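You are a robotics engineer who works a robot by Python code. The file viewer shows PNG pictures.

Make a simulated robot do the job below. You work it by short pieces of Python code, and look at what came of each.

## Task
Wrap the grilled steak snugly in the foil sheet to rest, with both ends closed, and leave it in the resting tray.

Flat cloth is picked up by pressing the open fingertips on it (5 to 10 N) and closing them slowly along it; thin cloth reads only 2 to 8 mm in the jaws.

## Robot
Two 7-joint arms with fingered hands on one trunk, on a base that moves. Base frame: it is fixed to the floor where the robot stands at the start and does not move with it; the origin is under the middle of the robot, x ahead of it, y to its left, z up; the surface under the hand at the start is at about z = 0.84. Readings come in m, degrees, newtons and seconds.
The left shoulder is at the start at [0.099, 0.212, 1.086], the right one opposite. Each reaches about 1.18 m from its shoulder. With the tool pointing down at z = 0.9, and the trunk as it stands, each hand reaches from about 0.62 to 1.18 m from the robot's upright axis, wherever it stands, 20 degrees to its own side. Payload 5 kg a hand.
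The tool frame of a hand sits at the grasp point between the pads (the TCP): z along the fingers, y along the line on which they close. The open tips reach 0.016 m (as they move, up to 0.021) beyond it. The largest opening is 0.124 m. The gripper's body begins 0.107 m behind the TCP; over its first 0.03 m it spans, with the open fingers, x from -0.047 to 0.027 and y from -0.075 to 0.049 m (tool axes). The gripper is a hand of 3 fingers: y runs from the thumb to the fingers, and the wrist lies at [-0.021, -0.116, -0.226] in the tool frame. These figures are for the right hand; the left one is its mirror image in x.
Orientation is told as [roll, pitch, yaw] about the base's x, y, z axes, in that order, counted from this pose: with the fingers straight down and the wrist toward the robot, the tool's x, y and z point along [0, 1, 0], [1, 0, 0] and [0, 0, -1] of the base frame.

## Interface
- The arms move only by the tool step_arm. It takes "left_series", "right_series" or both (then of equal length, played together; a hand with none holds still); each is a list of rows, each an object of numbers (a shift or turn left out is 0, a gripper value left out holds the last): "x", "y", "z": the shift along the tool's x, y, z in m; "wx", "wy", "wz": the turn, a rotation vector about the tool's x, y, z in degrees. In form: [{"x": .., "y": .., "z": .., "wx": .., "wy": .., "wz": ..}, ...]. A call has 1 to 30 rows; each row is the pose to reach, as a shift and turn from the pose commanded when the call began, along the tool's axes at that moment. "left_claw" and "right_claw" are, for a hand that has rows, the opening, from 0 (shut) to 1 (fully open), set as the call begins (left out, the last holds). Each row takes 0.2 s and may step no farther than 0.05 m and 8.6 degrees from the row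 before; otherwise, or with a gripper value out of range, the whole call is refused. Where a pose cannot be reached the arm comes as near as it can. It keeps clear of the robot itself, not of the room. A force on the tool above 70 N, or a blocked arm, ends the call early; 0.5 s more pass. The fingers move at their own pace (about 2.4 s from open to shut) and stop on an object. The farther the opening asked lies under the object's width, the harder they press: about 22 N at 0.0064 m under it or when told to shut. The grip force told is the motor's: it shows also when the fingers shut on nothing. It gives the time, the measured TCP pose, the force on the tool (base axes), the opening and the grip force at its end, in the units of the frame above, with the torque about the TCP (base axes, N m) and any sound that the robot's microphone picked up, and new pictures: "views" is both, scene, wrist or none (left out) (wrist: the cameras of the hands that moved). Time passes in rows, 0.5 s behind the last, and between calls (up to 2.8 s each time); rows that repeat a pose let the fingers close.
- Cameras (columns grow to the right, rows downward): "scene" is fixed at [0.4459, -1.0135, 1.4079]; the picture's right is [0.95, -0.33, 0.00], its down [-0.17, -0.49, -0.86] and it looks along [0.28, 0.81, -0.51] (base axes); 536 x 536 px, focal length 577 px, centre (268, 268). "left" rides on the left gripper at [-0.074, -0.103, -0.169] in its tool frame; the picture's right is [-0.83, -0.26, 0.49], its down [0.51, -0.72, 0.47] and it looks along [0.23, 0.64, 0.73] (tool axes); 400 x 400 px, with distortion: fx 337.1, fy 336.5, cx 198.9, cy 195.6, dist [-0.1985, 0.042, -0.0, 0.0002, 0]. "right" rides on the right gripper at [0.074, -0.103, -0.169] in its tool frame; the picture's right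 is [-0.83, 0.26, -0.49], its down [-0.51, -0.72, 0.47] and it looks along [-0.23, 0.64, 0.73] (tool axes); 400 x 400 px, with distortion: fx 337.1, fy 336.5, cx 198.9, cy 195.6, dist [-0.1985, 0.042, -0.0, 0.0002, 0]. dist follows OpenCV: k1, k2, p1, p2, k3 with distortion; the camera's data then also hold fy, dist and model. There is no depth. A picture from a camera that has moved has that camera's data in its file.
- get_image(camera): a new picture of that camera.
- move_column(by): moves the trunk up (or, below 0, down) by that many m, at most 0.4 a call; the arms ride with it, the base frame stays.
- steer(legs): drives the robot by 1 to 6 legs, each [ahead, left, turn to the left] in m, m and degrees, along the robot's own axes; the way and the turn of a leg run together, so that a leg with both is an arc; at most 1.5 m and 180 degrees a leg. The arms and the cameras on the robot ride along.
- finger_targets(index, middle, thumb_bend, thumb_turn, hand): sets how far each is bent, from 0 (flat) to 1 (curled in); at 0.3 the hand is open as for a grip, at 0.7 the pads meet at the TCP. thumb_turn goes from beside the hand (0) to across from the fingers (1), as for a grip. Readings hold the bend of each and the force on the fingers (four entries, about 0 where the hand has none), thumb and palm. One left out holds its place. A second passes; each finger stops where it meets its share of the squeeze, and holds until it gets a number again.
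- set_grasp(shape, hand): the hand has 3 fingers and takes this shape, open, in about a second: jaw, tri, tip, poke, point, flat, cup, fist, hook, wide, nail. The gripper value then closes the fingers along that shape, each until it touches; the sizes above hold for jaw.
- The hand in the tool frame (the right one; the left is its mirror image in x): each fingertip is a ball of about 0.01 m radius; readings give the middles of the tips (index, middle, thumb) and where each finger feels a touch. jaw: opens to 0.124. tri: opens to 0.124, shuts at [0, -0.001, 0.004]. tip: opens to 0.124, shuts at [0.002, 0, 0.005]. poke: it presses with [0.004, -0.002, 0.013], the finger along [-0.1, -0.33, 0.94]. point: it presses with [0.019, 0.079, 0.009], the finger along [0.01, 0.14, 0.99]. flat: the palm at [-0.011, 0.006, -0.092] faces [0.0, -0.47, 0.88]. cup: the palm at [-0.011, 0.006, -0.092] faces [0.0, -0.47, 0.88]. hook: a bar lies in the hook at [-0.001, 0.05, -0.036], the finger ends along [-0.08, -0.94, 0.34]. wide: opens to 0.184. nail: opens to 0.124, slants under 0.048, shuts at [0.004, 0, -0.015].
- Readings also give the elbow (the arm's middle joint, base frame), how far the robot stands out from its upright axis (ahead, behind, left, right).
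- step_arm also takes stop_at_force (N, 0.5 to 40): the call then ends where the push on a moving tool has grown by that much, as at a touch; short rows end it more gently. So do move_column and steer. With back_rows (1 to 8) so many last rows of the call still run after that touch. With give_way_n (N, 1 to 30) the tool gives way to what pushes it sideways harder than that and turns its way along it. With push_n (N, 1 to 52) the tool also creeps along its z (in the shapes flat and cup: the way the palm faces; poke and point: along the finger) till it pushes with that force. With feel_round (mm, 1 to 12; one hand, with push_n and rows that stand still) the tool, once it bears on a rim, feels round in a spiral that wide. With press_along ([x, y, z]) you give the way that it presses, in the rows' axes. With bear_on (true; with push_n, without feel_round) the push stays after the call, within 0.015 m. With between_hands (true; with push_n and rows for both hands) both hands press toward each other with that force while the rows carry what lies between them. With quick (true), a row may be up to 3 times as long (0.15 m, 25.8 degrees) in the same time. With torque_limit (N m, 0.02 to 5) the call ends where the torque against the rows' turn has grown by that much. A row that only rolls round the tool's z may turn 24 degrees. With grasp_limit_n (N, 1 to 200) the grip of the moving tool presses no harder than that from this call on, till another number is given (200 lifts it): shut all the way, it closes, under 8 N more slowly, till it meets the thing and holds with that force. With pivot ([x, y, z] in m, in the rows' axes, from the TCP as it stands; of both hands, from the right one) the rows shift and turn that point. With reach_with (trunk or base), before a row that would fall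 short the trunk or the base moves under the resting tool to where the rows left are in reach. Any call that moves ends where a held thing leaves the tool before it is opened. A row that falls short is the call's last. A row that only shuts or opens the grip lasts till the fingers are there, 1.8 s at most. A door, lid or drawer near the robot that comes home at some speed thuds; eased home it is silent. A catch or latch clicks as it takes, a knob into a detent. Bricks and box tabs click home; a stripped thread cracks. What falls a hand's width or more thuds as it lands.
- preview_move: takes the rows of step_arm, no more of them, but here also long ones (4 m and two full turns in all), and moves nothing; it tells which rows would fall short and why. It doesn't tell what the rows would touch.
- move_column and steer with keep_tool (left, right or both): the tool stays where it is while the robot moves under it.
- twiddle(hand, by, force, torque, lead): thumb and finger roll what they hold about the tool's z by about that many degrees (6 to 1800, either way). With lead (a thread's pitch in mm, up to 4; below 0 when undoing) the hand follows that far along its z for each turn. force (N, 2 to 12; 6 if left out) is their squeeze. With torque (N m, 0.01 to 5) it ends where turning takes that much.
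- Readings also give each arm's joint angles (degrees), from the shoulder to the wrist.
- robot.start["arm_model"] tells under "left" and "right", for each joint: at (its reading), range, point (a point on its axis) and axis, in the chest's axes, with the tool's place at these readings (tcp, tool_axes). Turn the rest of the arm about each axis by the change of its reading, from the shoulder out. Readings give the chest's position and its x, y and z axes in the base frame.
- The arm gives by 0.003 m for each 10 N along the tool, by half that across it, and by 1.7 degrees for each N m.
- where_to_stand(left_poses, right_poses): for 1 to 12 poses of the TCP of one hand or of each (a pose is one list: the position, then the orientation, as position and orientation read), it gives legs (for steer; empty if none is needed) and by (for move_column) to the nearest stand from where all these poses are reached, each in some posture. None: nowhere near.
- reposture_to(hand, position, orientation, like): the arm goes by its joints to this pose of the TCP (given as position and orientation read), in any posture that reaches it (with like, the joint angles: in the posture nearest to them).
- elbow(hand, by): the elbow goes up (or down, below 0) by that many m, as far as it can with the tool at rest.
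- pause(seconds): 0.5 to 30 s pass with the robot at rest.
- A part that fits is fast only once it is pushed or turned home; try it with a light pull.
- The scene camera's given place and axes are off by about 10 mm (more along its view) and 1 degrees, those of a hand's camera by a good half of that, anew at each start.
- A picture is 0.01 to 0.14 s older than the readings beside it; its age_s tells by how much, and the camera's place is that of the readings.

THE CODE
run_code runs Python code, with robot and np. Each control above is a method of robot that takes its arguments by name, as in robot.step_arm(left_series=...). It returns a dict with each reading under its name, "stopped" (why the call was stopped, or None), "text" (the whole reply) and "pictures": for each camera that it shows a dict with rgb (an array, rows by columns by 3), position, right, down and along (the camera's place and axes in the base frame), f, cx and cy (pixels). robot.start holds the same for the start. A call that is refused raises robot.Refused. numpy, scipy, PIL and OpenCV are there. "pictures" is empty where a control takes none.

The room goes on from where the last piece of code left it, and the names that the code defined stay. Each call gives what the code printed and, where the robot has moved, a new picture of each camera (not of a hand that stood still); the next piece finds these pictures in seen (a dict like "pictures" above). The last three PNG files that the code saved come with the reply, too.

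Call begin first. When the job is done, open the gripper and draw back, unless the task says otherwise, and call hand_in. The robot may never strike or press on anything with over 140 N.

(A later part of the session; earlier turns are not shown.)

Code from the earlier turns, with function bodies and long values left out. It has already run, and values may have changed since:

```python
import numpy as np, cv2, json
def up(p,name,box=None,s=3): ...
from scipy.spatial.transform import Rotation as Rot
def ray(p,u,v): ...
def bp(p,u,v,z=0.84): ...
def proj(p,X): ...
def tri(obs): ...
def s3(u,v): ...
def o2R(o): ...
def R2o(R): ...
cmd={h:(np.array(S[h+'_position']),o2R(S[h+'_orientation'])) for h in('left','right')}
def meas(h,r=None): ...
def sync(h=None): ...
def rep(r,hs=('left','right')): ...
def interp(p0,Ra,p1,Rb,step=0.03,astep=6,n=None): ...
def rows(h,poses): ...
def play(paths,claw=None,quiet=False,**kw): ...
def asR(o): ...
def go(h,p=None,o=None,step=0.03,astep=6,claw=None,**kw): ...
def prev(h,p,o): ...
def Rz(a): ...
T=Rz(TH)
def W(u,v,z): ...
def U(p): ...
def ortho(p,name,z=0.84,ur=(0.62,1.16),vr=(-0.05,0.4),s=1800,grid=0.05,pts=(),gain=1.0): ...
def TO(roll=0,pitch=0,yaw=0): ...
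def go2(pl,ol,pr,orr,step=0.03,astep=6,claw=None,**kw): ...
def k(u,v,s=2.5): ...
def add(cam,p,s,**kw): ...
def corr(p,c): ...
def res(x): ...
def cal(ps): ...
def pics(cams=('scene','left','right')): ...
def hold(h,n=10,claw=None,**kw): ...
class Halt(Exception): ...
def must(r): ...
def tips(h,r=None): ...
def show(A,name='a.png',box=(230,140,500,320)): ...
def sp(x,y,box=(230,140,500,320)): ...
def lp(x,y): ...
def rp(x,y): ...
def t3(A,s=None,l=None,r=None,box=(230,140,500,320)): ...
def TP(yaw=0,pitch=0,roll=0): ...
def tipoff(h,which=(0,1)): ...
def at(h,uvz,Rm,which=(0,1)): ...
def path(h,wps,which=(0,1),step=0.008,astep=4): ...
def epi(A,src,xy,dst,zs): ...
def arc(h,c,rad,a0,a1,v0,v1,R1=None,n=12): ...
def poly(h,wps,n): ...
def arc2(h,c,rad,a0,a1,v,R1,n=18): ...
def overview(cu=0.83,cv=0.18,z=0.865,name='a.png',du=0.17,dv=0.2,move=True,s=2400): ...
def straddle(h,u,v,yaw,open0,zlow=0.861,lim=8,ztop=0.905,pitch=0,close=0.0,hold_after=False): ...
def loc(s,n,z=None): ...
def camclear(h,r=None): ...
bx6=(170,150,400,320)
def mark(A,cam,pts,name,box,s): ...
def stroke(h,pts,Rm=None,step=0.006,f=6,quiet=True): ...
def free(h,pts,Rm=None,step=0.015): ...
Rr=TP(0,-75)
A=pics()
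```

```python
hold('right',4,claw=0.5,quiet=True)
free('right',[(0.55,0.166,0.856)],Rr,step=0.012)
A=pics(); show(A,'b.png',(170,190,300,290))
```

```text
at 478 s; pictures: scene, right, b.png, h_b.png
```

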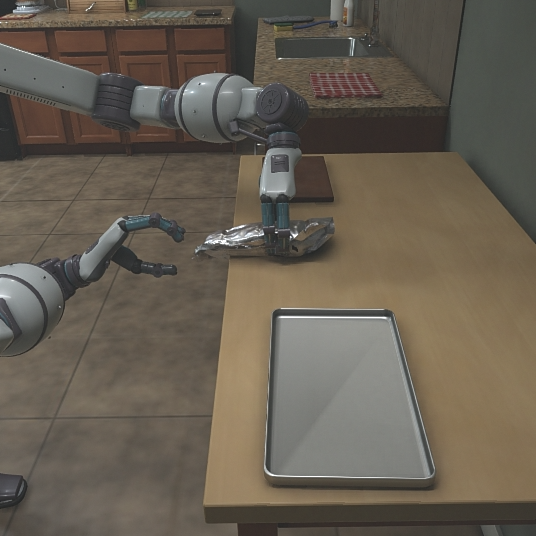

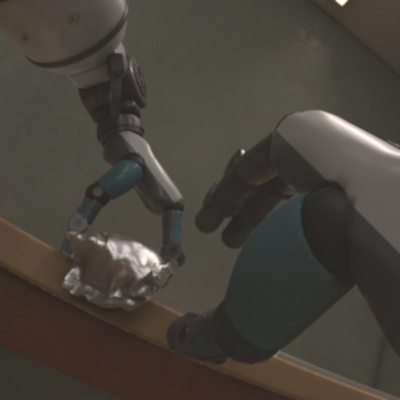

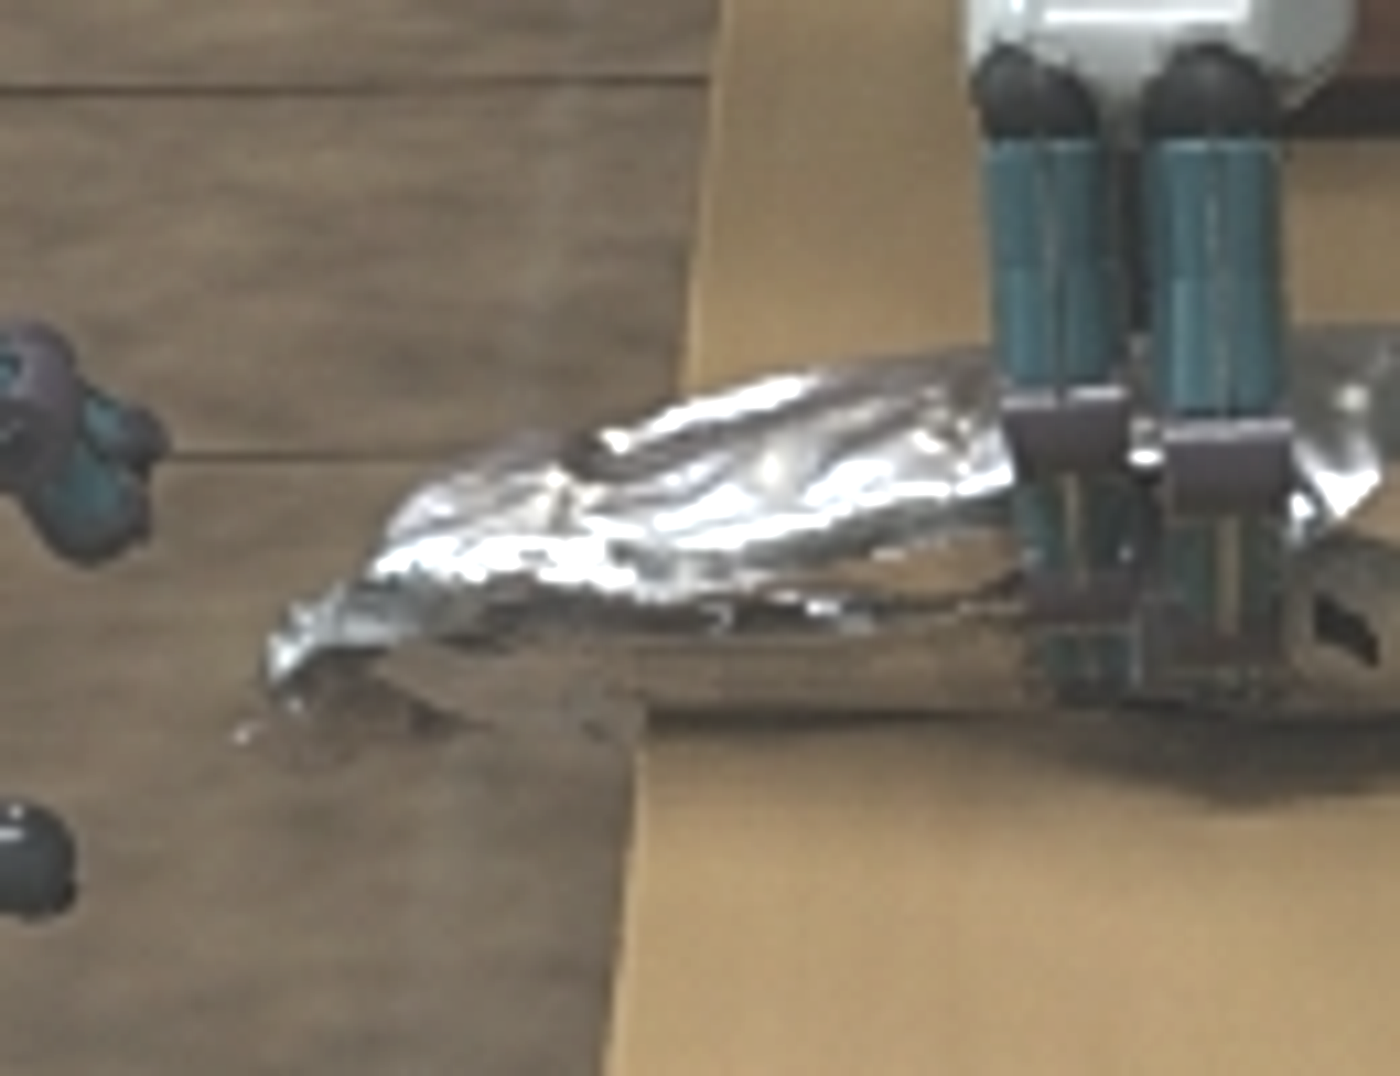

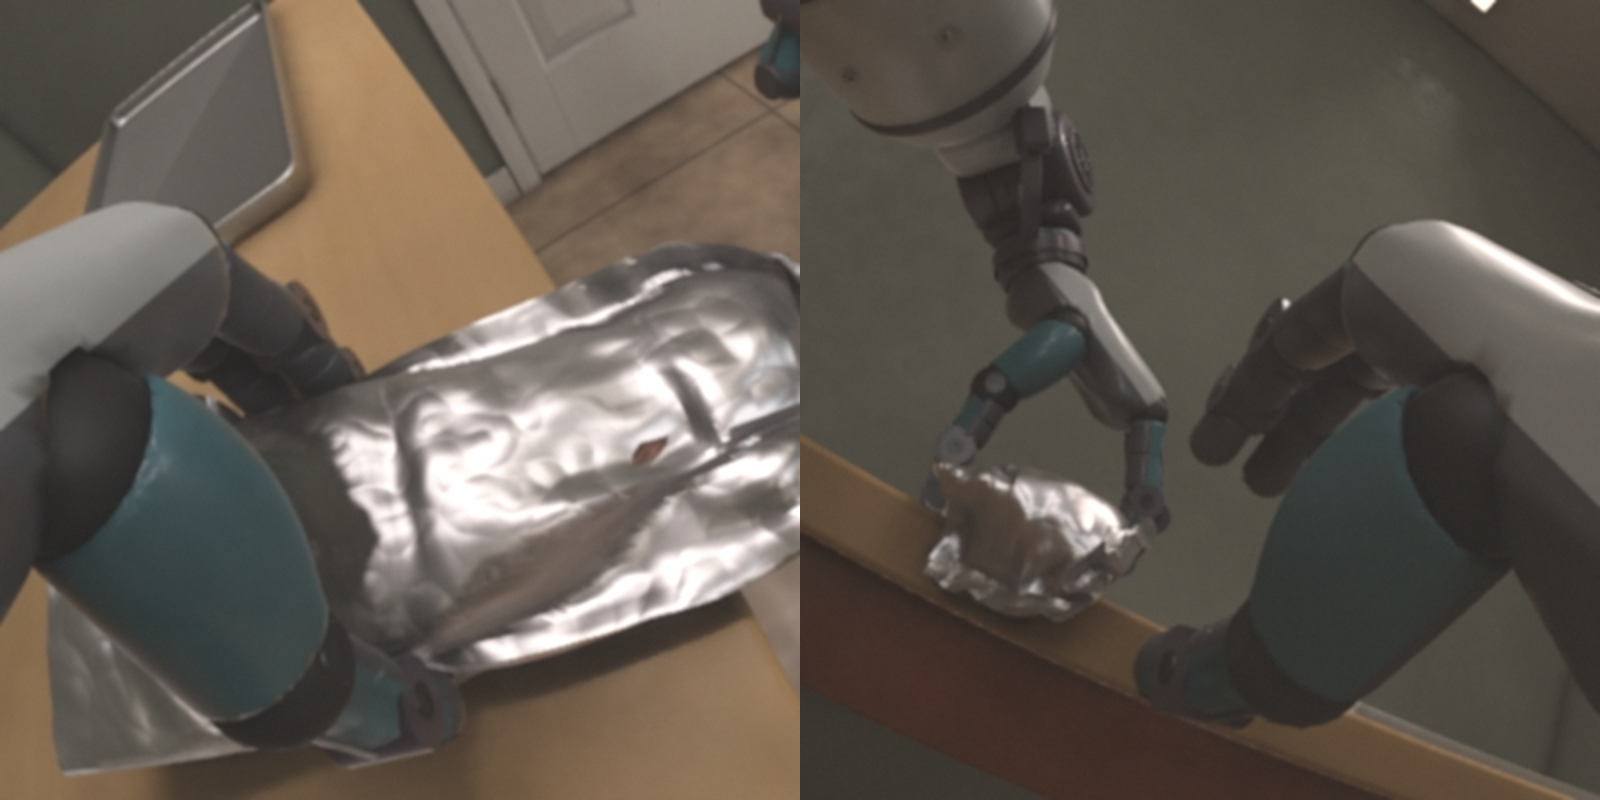

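```python
b7=(170,190,300,290)
t3(A,s=(280,650),r=(1142,540),box=b7)
t3(A,s=(245,735),r=(1060,612),box=b7)
t3(A,s=(400,510),r=(1020,470),box=b7)
A0=A
free('right',[(0.55,0.11,0.88)],TP(20,-50),step=0.02)
A=pics(); show(A,'b.png',b7)
```

```text
[0.5936 0.1768 0.857 ] [array([-0.1, -0.9]), array([0.1, 2.3])]
[0.5825 0.1977 0.8226] [array([-0. ,  1.2]), array([-0.2, -3.6])]
[0.6114 0.2274 0.8608] [array([-0.4, -1.8]), array([-0.2,  4.6])]
at 480 s; pictures: scene, right, b.png, h_b.png
```

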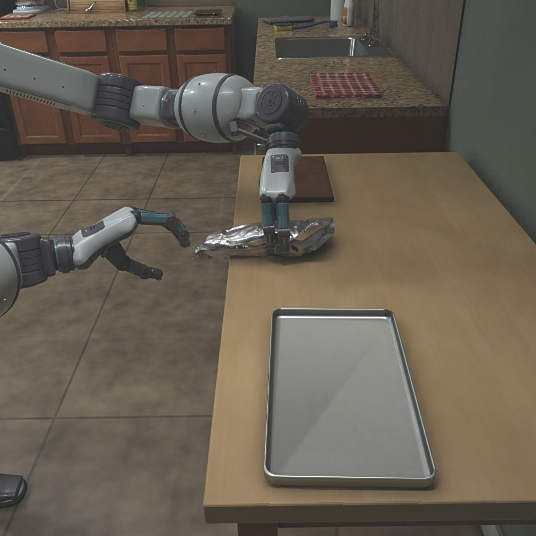

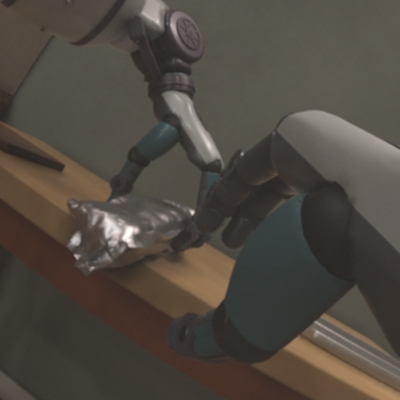

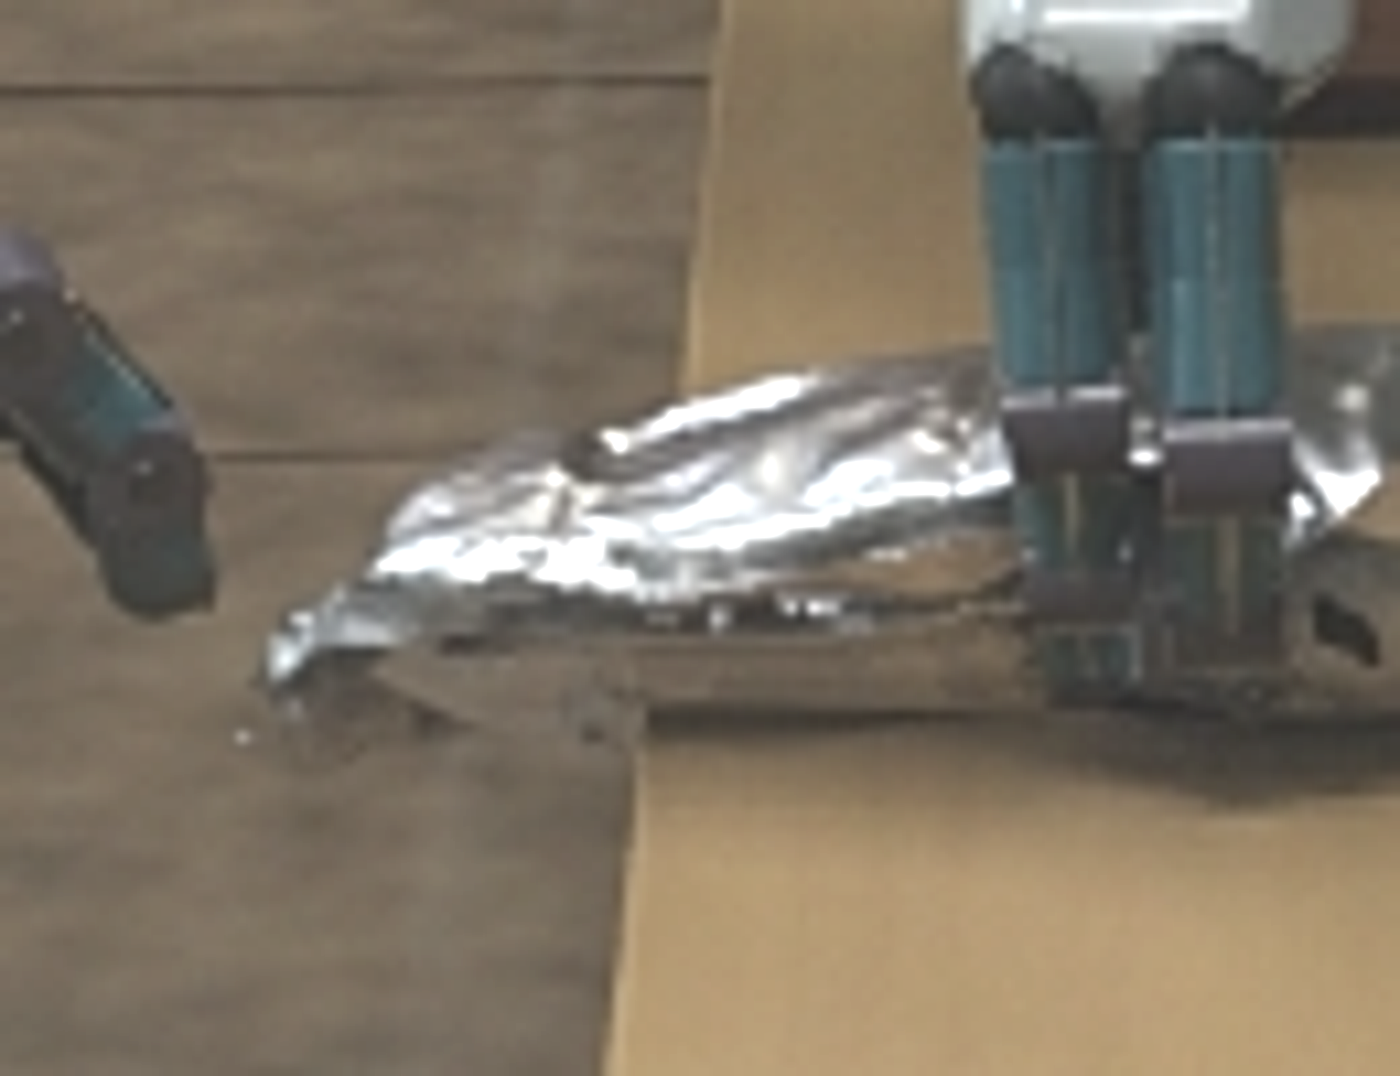

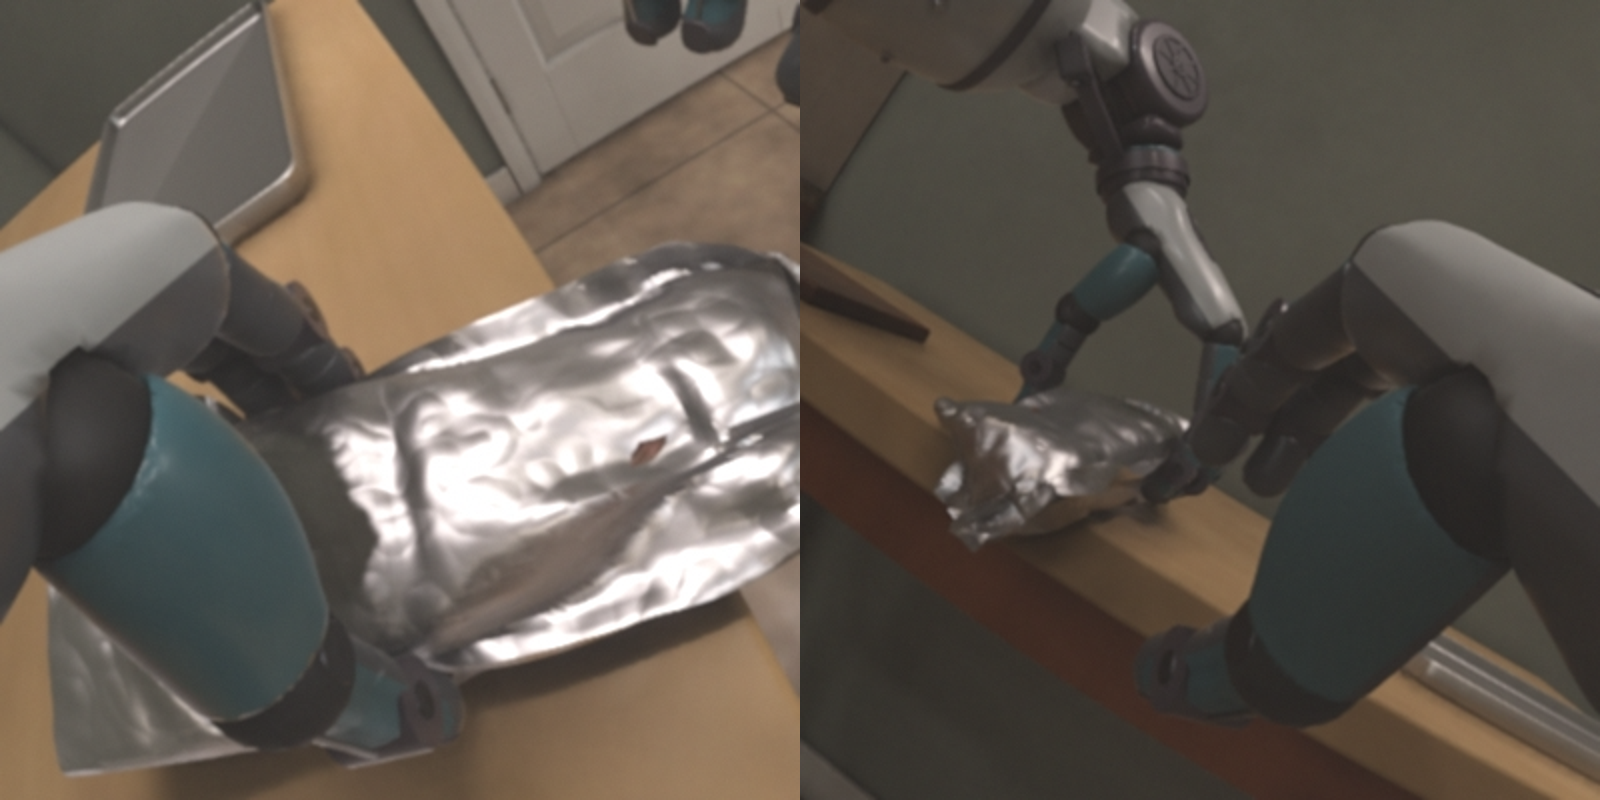

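```python
Rr=TP(0,-65)
must(go('right',W(0.55,0.172,0.89),Rr,claw=0.0,step=0.02,quiet=True,grasp_limit_n=10))
hold('right',4); print(tips('right'))
def lane(v,du=0.0,top=0.885,deep=0.622):
    free('right',[(0.555+du,v,top),(0.586+du,v,top)],Rr)
    r=stroke('right',[(0.588+du,v,0.845),(0.596+du,v,0.825),(deep+du,v,0.808)],Rr,step=0.005,f=6,quiet=False); print(tips('right')[0])
    p=U(cmd['right'][0])
    free('right',[(p[0]-0.004,v,0.785),(0.55+du,v,0.785),(0.545+du,v,0.85)],Rr)
lane(0.175)
A=pics(); show(A,'b.png',b7)
```

```text
right p [0.5746, -0.0078, 0.8908] o [0.0, -65.2, -17.8] F [-0.7, -0.2, 0.3] gap 0.0002 gf 10.2 ff [0.0, 0.0, 0.1, 0.1, 0.1, 0.0]
[[0.5559 0.179  0.8938]
 [0.5551 0.1545 0.8953]
 [0.5494 0.1693 0.883 ]]
right p [0.6464, -0.025, 0.8089] o [0.1, -65.3, -17.7] F [-0.9, -0.4, -0.7] gap 0.0002 gf 10.2 ff [0.0, 0.0, 0.1, 0.0, 0.0, 0.1]
[0.6289 0.1853 0.8102]
at 492 s; pictures: scene, right, b.png, h_b.png
```

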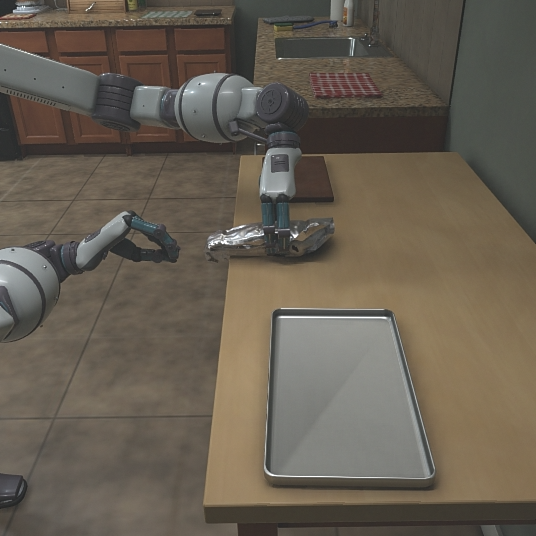

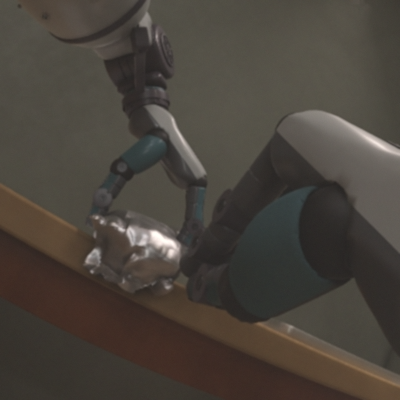

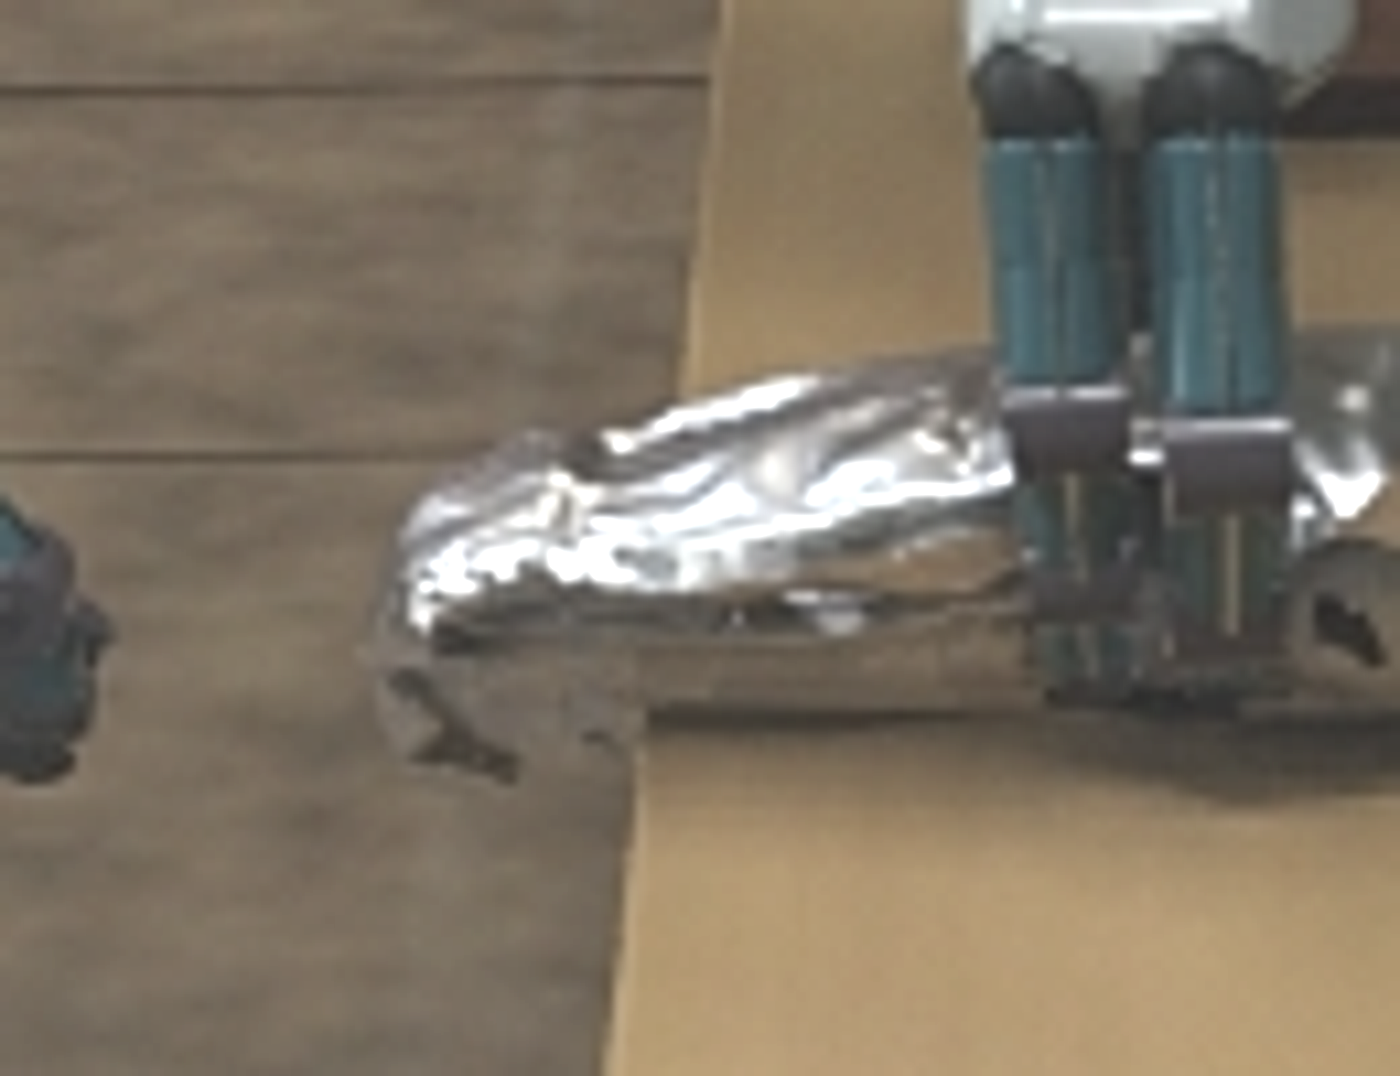

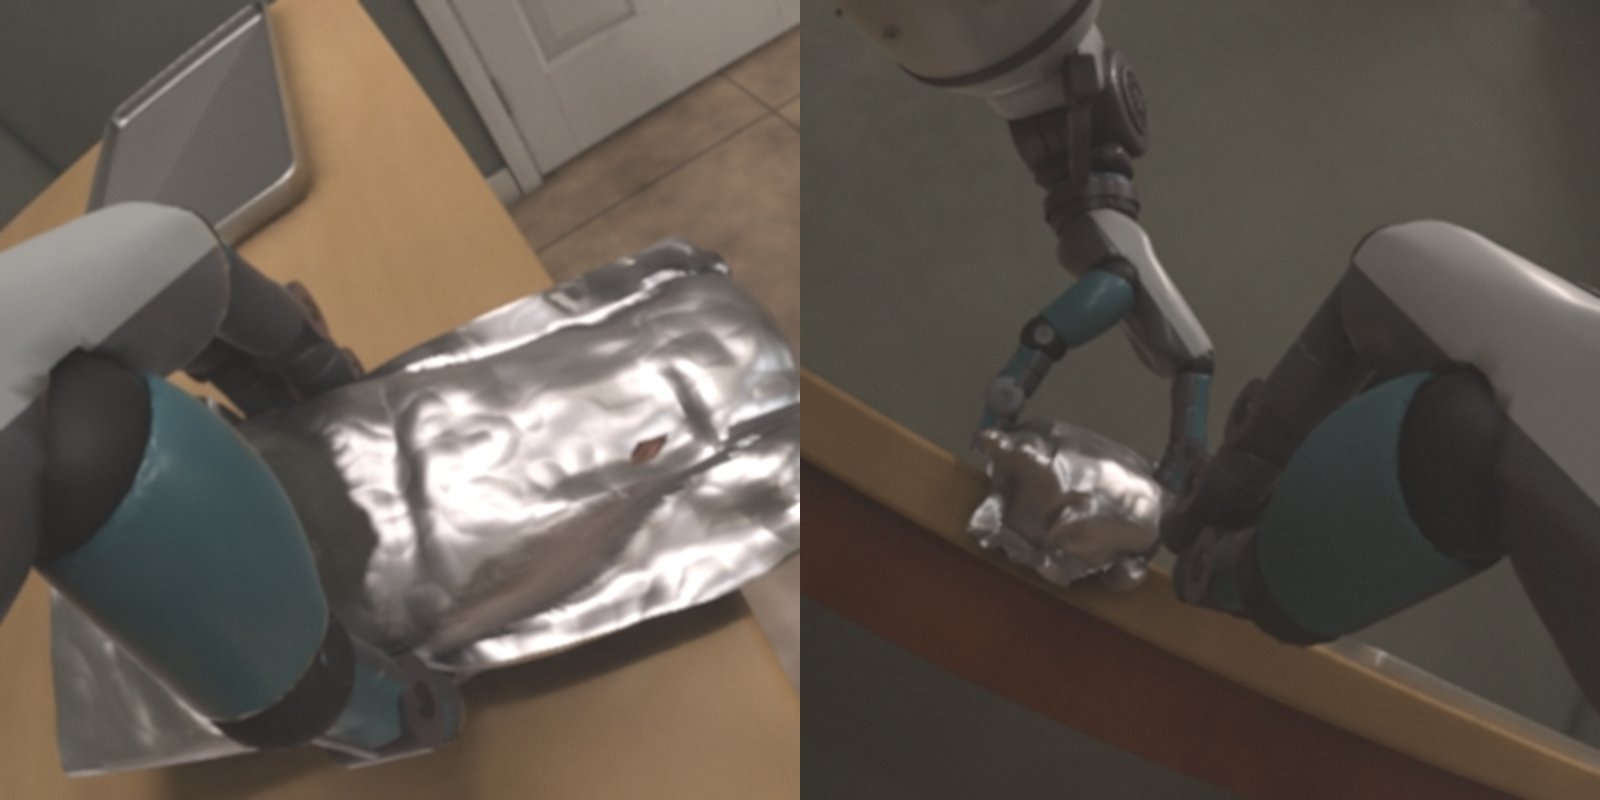

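```python
def lane(v,du=0.0,top=0.875,pts=((0.592,0.845),(0.602,0.825),(0.636,0.811)),f=6):
    free('right',[(0.555+du,v,top),(pts[0][0]-0.004+du,v,top)],Rr)
    r=stroke('right',[(a+du,v,b) for a,b in pts],Rr,step=0.005,f=f,quiet=False); print(tips('right')[0])
    p=U(cmd['right'][0])
    free('right',[(p[0]-0.004,v,0.785),(0.55+du,v,0.785),(0.545+du,v,0.85)],Rr)
lane(0.238)
lane(0.205)
free('right',[(0.545,0.16,0.85)],Rr)
A=pics(); show(A,'b.png',b7)
```

```text
right p [0.678, 0.0314, 0.8111] o [-0.2, -65.5, -17.6] F [-3.1, 3.1, 1.2] gap 0.0002 gf 10.7 ff [0.0, 0.0, 0.0, 0.0, 0.1, 0.1]
[0.6394 0.2485 0.8101]
right p [0.6327, 0.0114, 0.8291] o [0.1, -65.5, -17.9] F [-1.0, 0.0, 0.7] gap 0.0002 gf 9.9 ff [0.1, 0.0, 0.0, 0.1, 0.1, 0.1]
STOPPED stopped in row 13 (right hand): the force on the tool changed by as much as was asked; the commanded pose now lies on the row's line, as far along as the tool got
[0.6038 0.2149 0.8295]
at 513 s; pictures: scene, right, b.png, h_b.png
```

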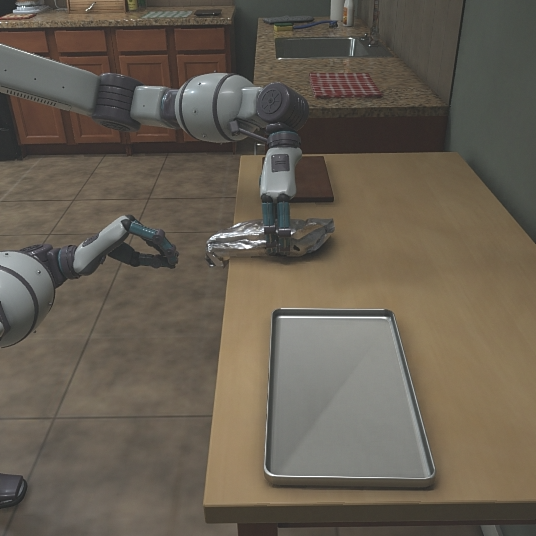

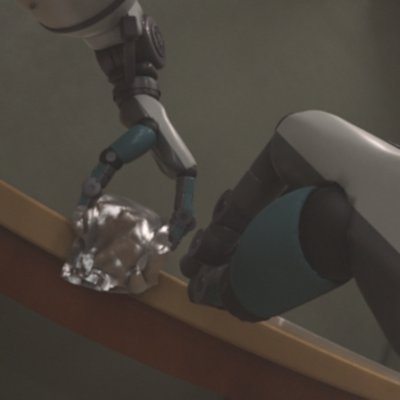

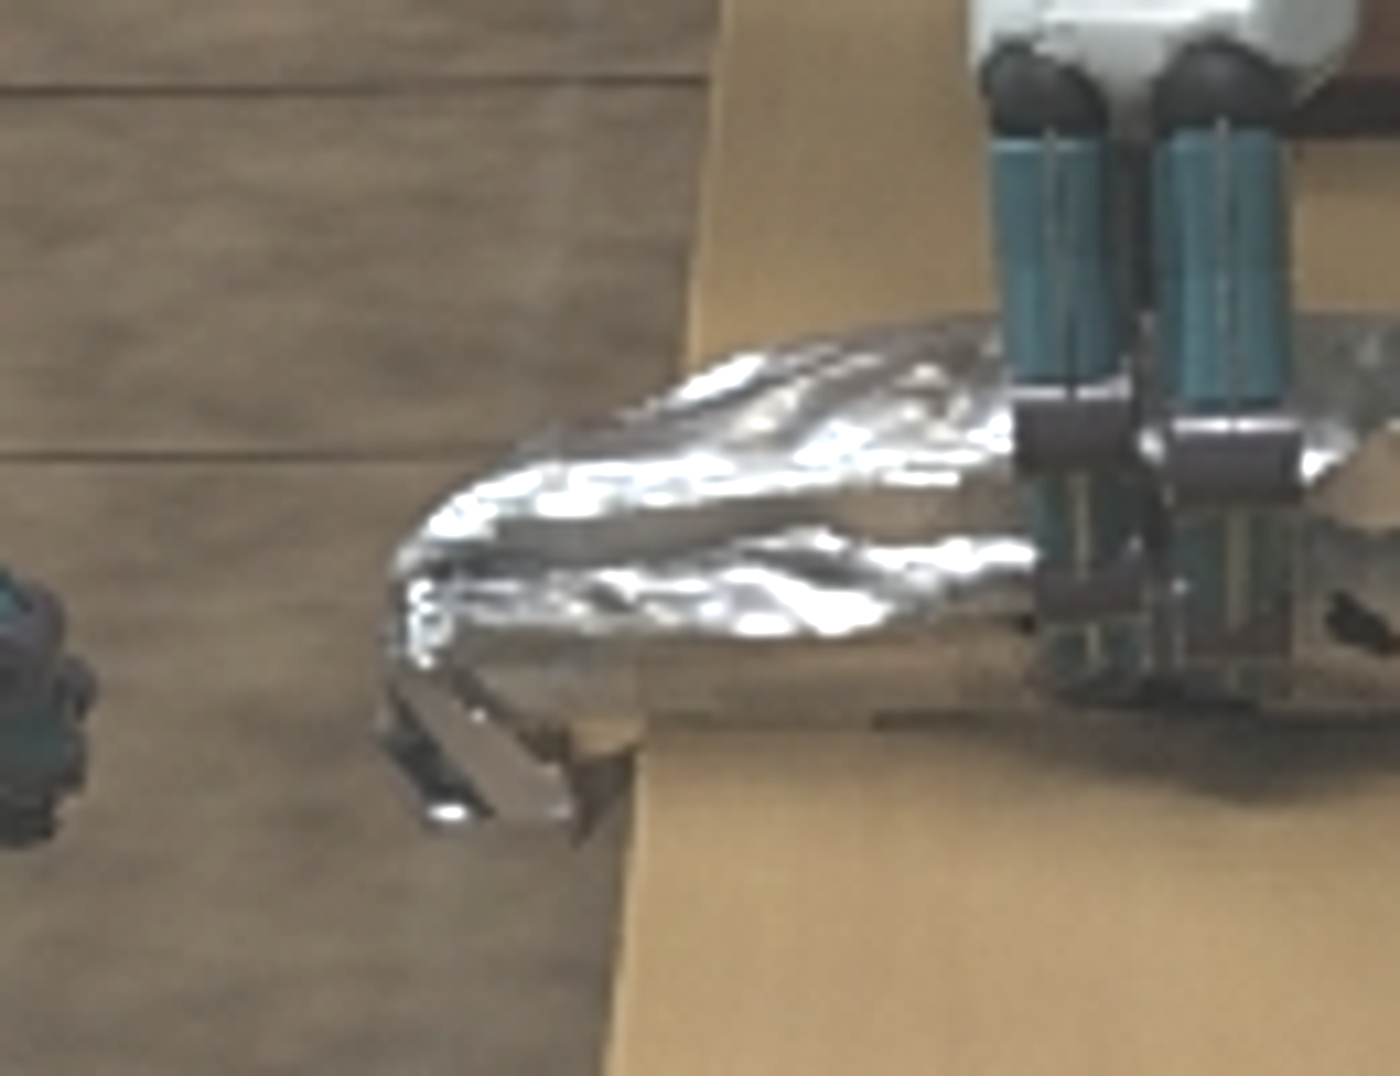

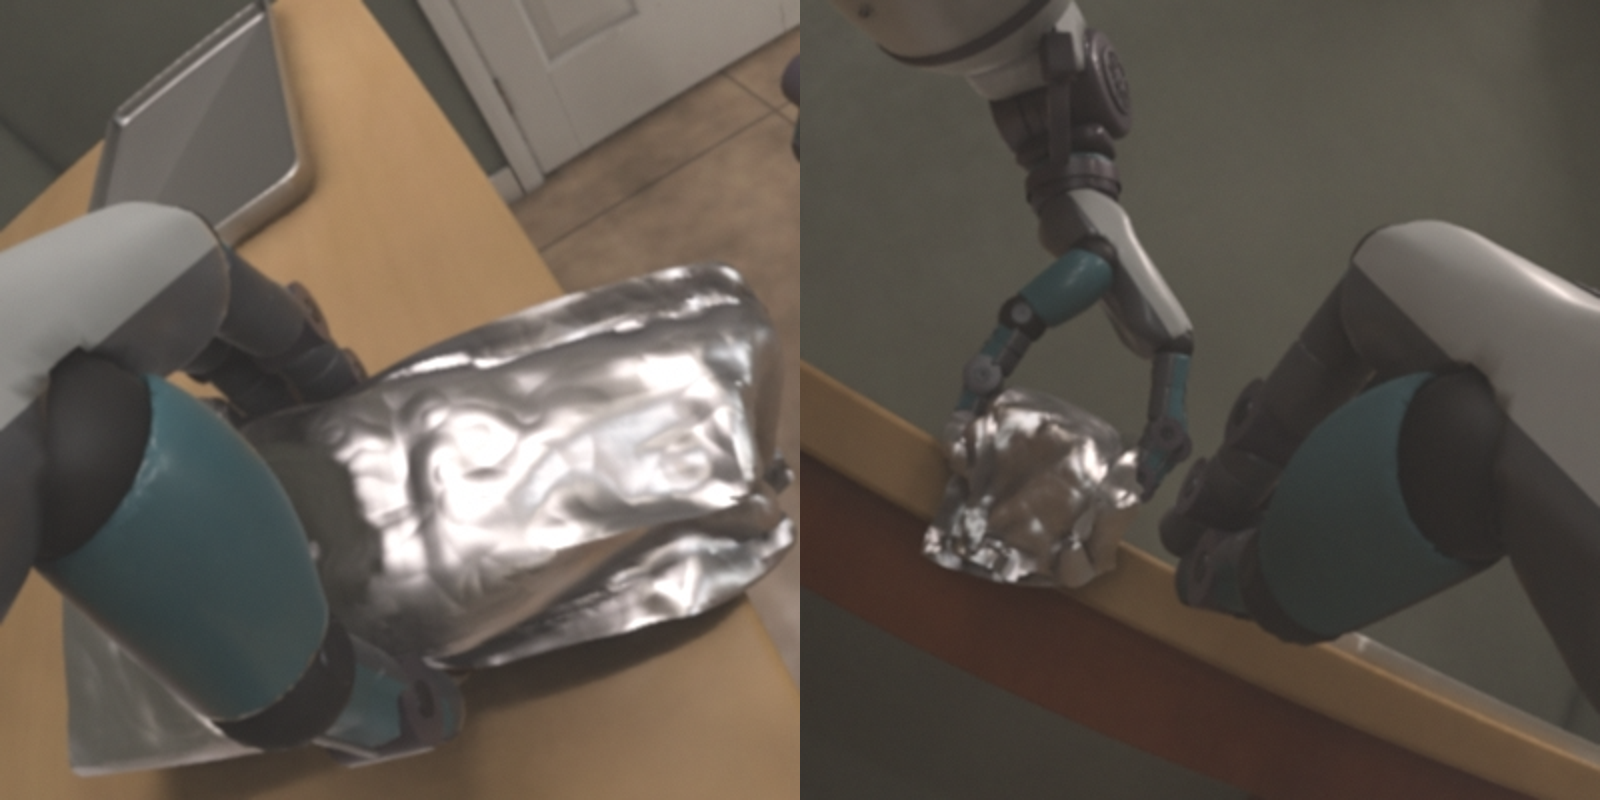

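```python
t3(A,s=(450,812),r=(1010,570),box=b7)
t3(A,s=(585,840),r=(1085,585),box=b7)
Rr=TP(0,-80)
def sweep(v,du=0.0,z=0.812,u0=0.57,u1=0.636,f=6):
    free('right',[(u0+du,v,z)],Rr)
    r=stroke('right',[(u1+du,v,z)],Rr,step=0.005,f=f,quiet=False); print(tips('right')[0])
    p=U(cmd['right'][0])
    free('right',[(p[0]-0.002,v,0.775),(0.56+du,v,0.775)],Rr)
sweep(0.222,z=0.806)
sweep(0.185,z=0.808)
free('right',[(0.545,0.15,0.83)],TP(10,-70))
A=pics(); show(A,'b.png',b7)
```

```text
[0.6198 0.2023 0.8061] [array([ 0. , -0.5]), array([0.1, 1.2])]
[0.6472 0.1676 0.8159] [array([-0.2,  1.2]), array([-0.2, -2.6])]
right p [0.6668, 0.0157, 0.8051] o [-0.9, -79.7, -17.1] F [-0.2, 1.0, -1.7] gap 0.0002 gf 9.9 ff [0.0, 0.0, 0.1, 0.1, 0.0, 0.0]
STOPPED stopped in row 14 (right hand): the force on the tool changed by as much as was asked; the commanded pose now lies on the row's line, as far along as the tool got
[0.6331 0.231  0.8051]
right p [0.6602, -0.0212, 0.8061] o [2.4, -79.8, -20.3] F [-2.1, -0.2, -0.9] gap 0.0002 gf 9.9 ff [0.0, 0.4, 0.0, 0.0, 0.0, 0.0]
[0.6387 0.1917 0.8057]
at 531 s; pictures: scene, right, b.png, h_b.png
```

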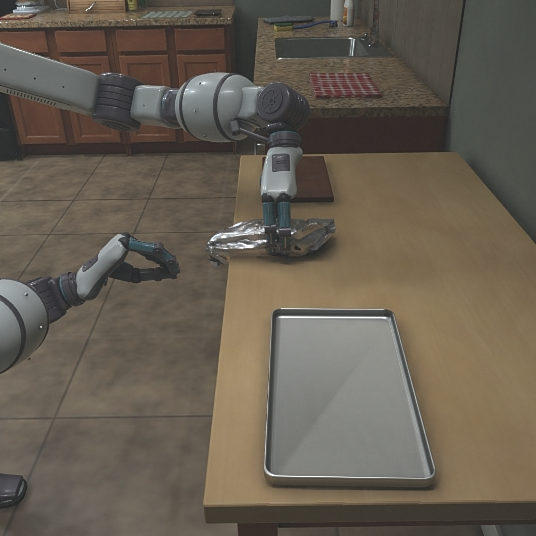

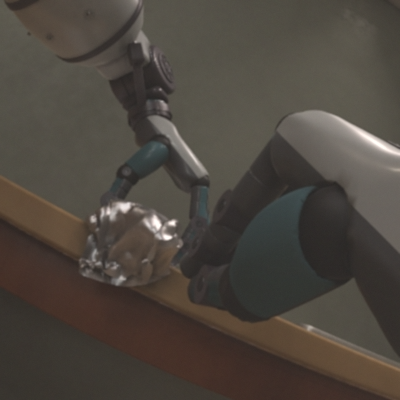

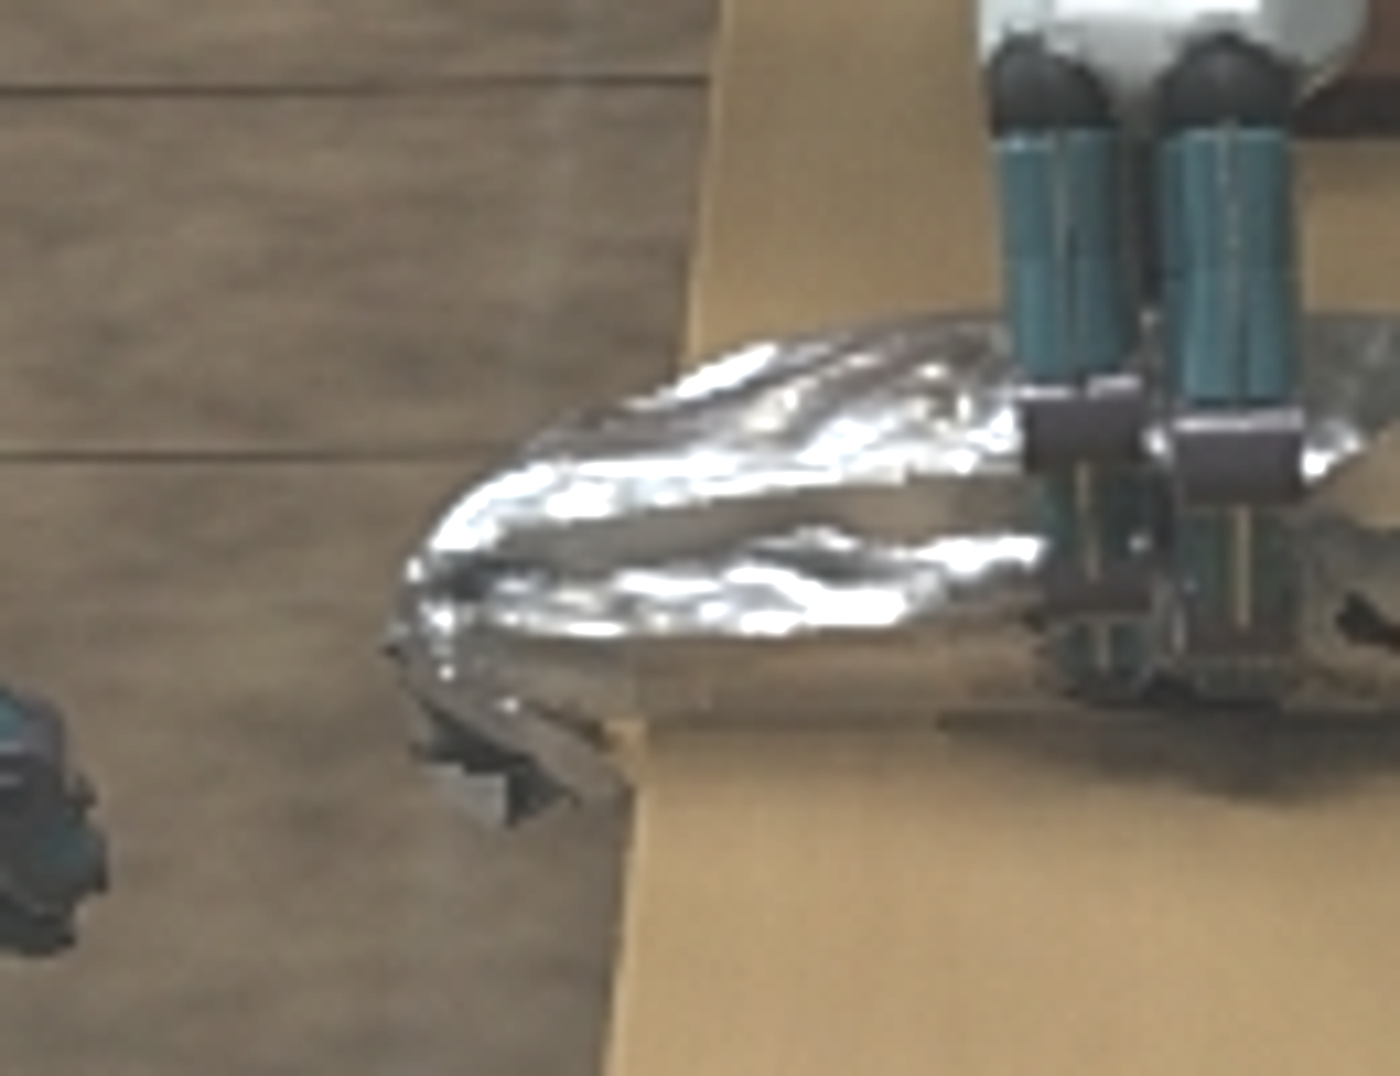

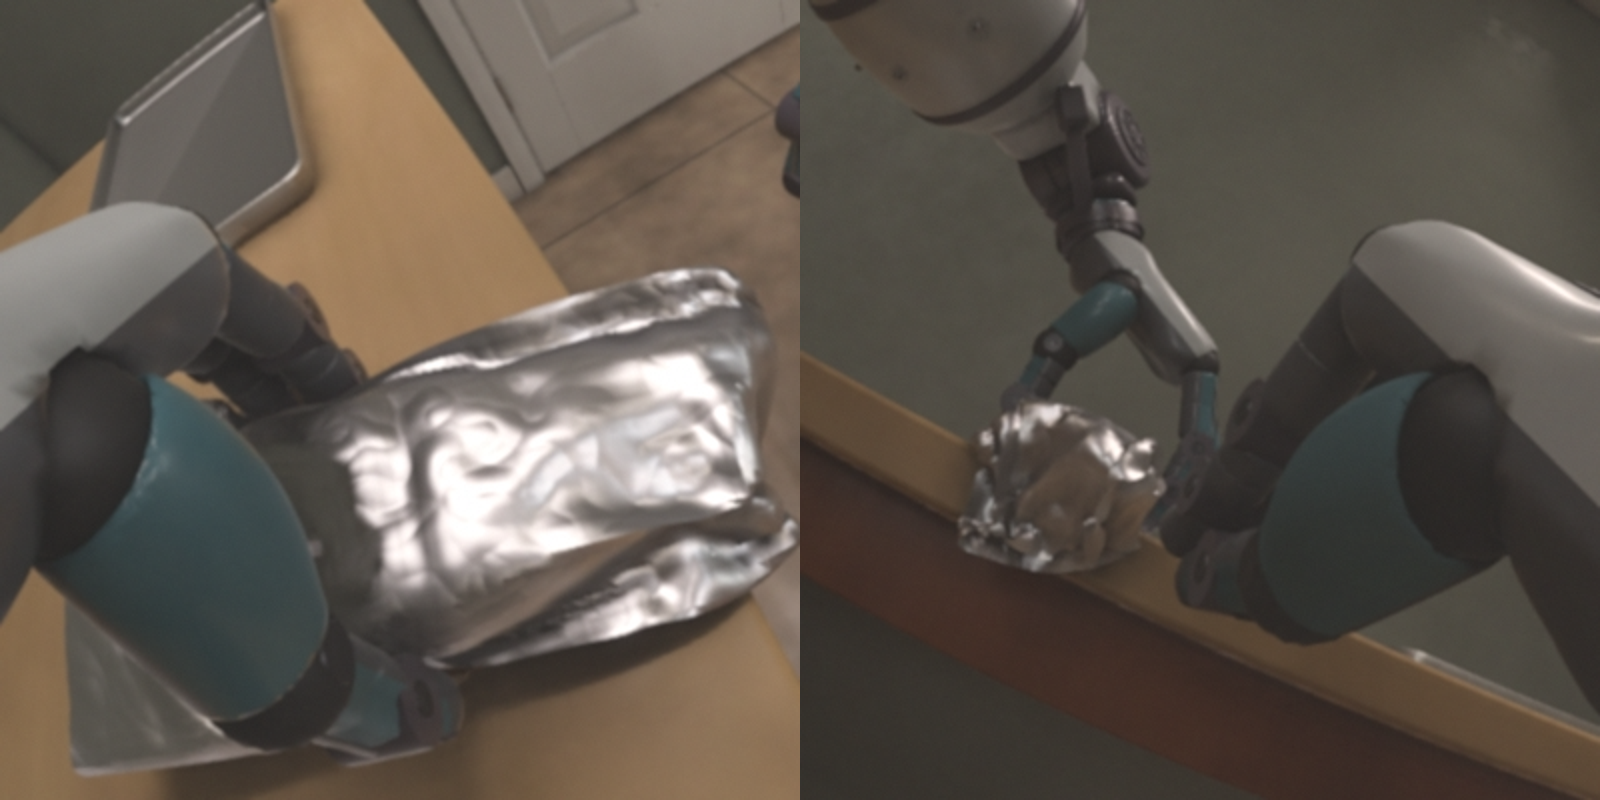

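```python
r=hold('left',2); print(tips('left'), U(cmd['left'][0]))
pL=U(cmd['left'][0])
def TL(yaw,tilt):  # tilt>0 raises the end that points to the robot
    return T@Rot.from_euler('y',tilt,degrees=True).as_matrix()@T.T@TP(yaw,0)
print(np.round(Rot.from_matrix(cmd['left'][1].T@TP(-90,0)).as_rotvec(degrees=True),1))
r=go('left',W(pL[0],pL[1],0.885),TL(-90,7),step=0.003,astep=1.5)
A=pics(); show(A,'b.png',bx6)
```

```text
left p [0.7775, -0.0424, 0.8685] o [0.1, -0.6, -107.8] F [0.1, 0.7, -1.3] gap 0.0773 gf 21.9 ff [0.6, 0.7, 0.0, 0.0, 2.6, 0.1]
[[0.744  0.1553 0.8637]
 [0.7674 0.153  0.8643]
 [0.7529 0.2522 0.8645]] [0.7489 0.2001 0.865 ]
[ 0.3 -0.   0.3]
left p [0.7759, -0.0417, 0.8863] o [-7.0, -0.6, -108.0] F [0.2, 0.3, -3.6] gap 0.0773 gf 22.2 ff [0.6, 0.7, 0.0, 0.1, 2.5, 0.0]
at 535 s; pictures: scene, left, b.png, h_b.png
```

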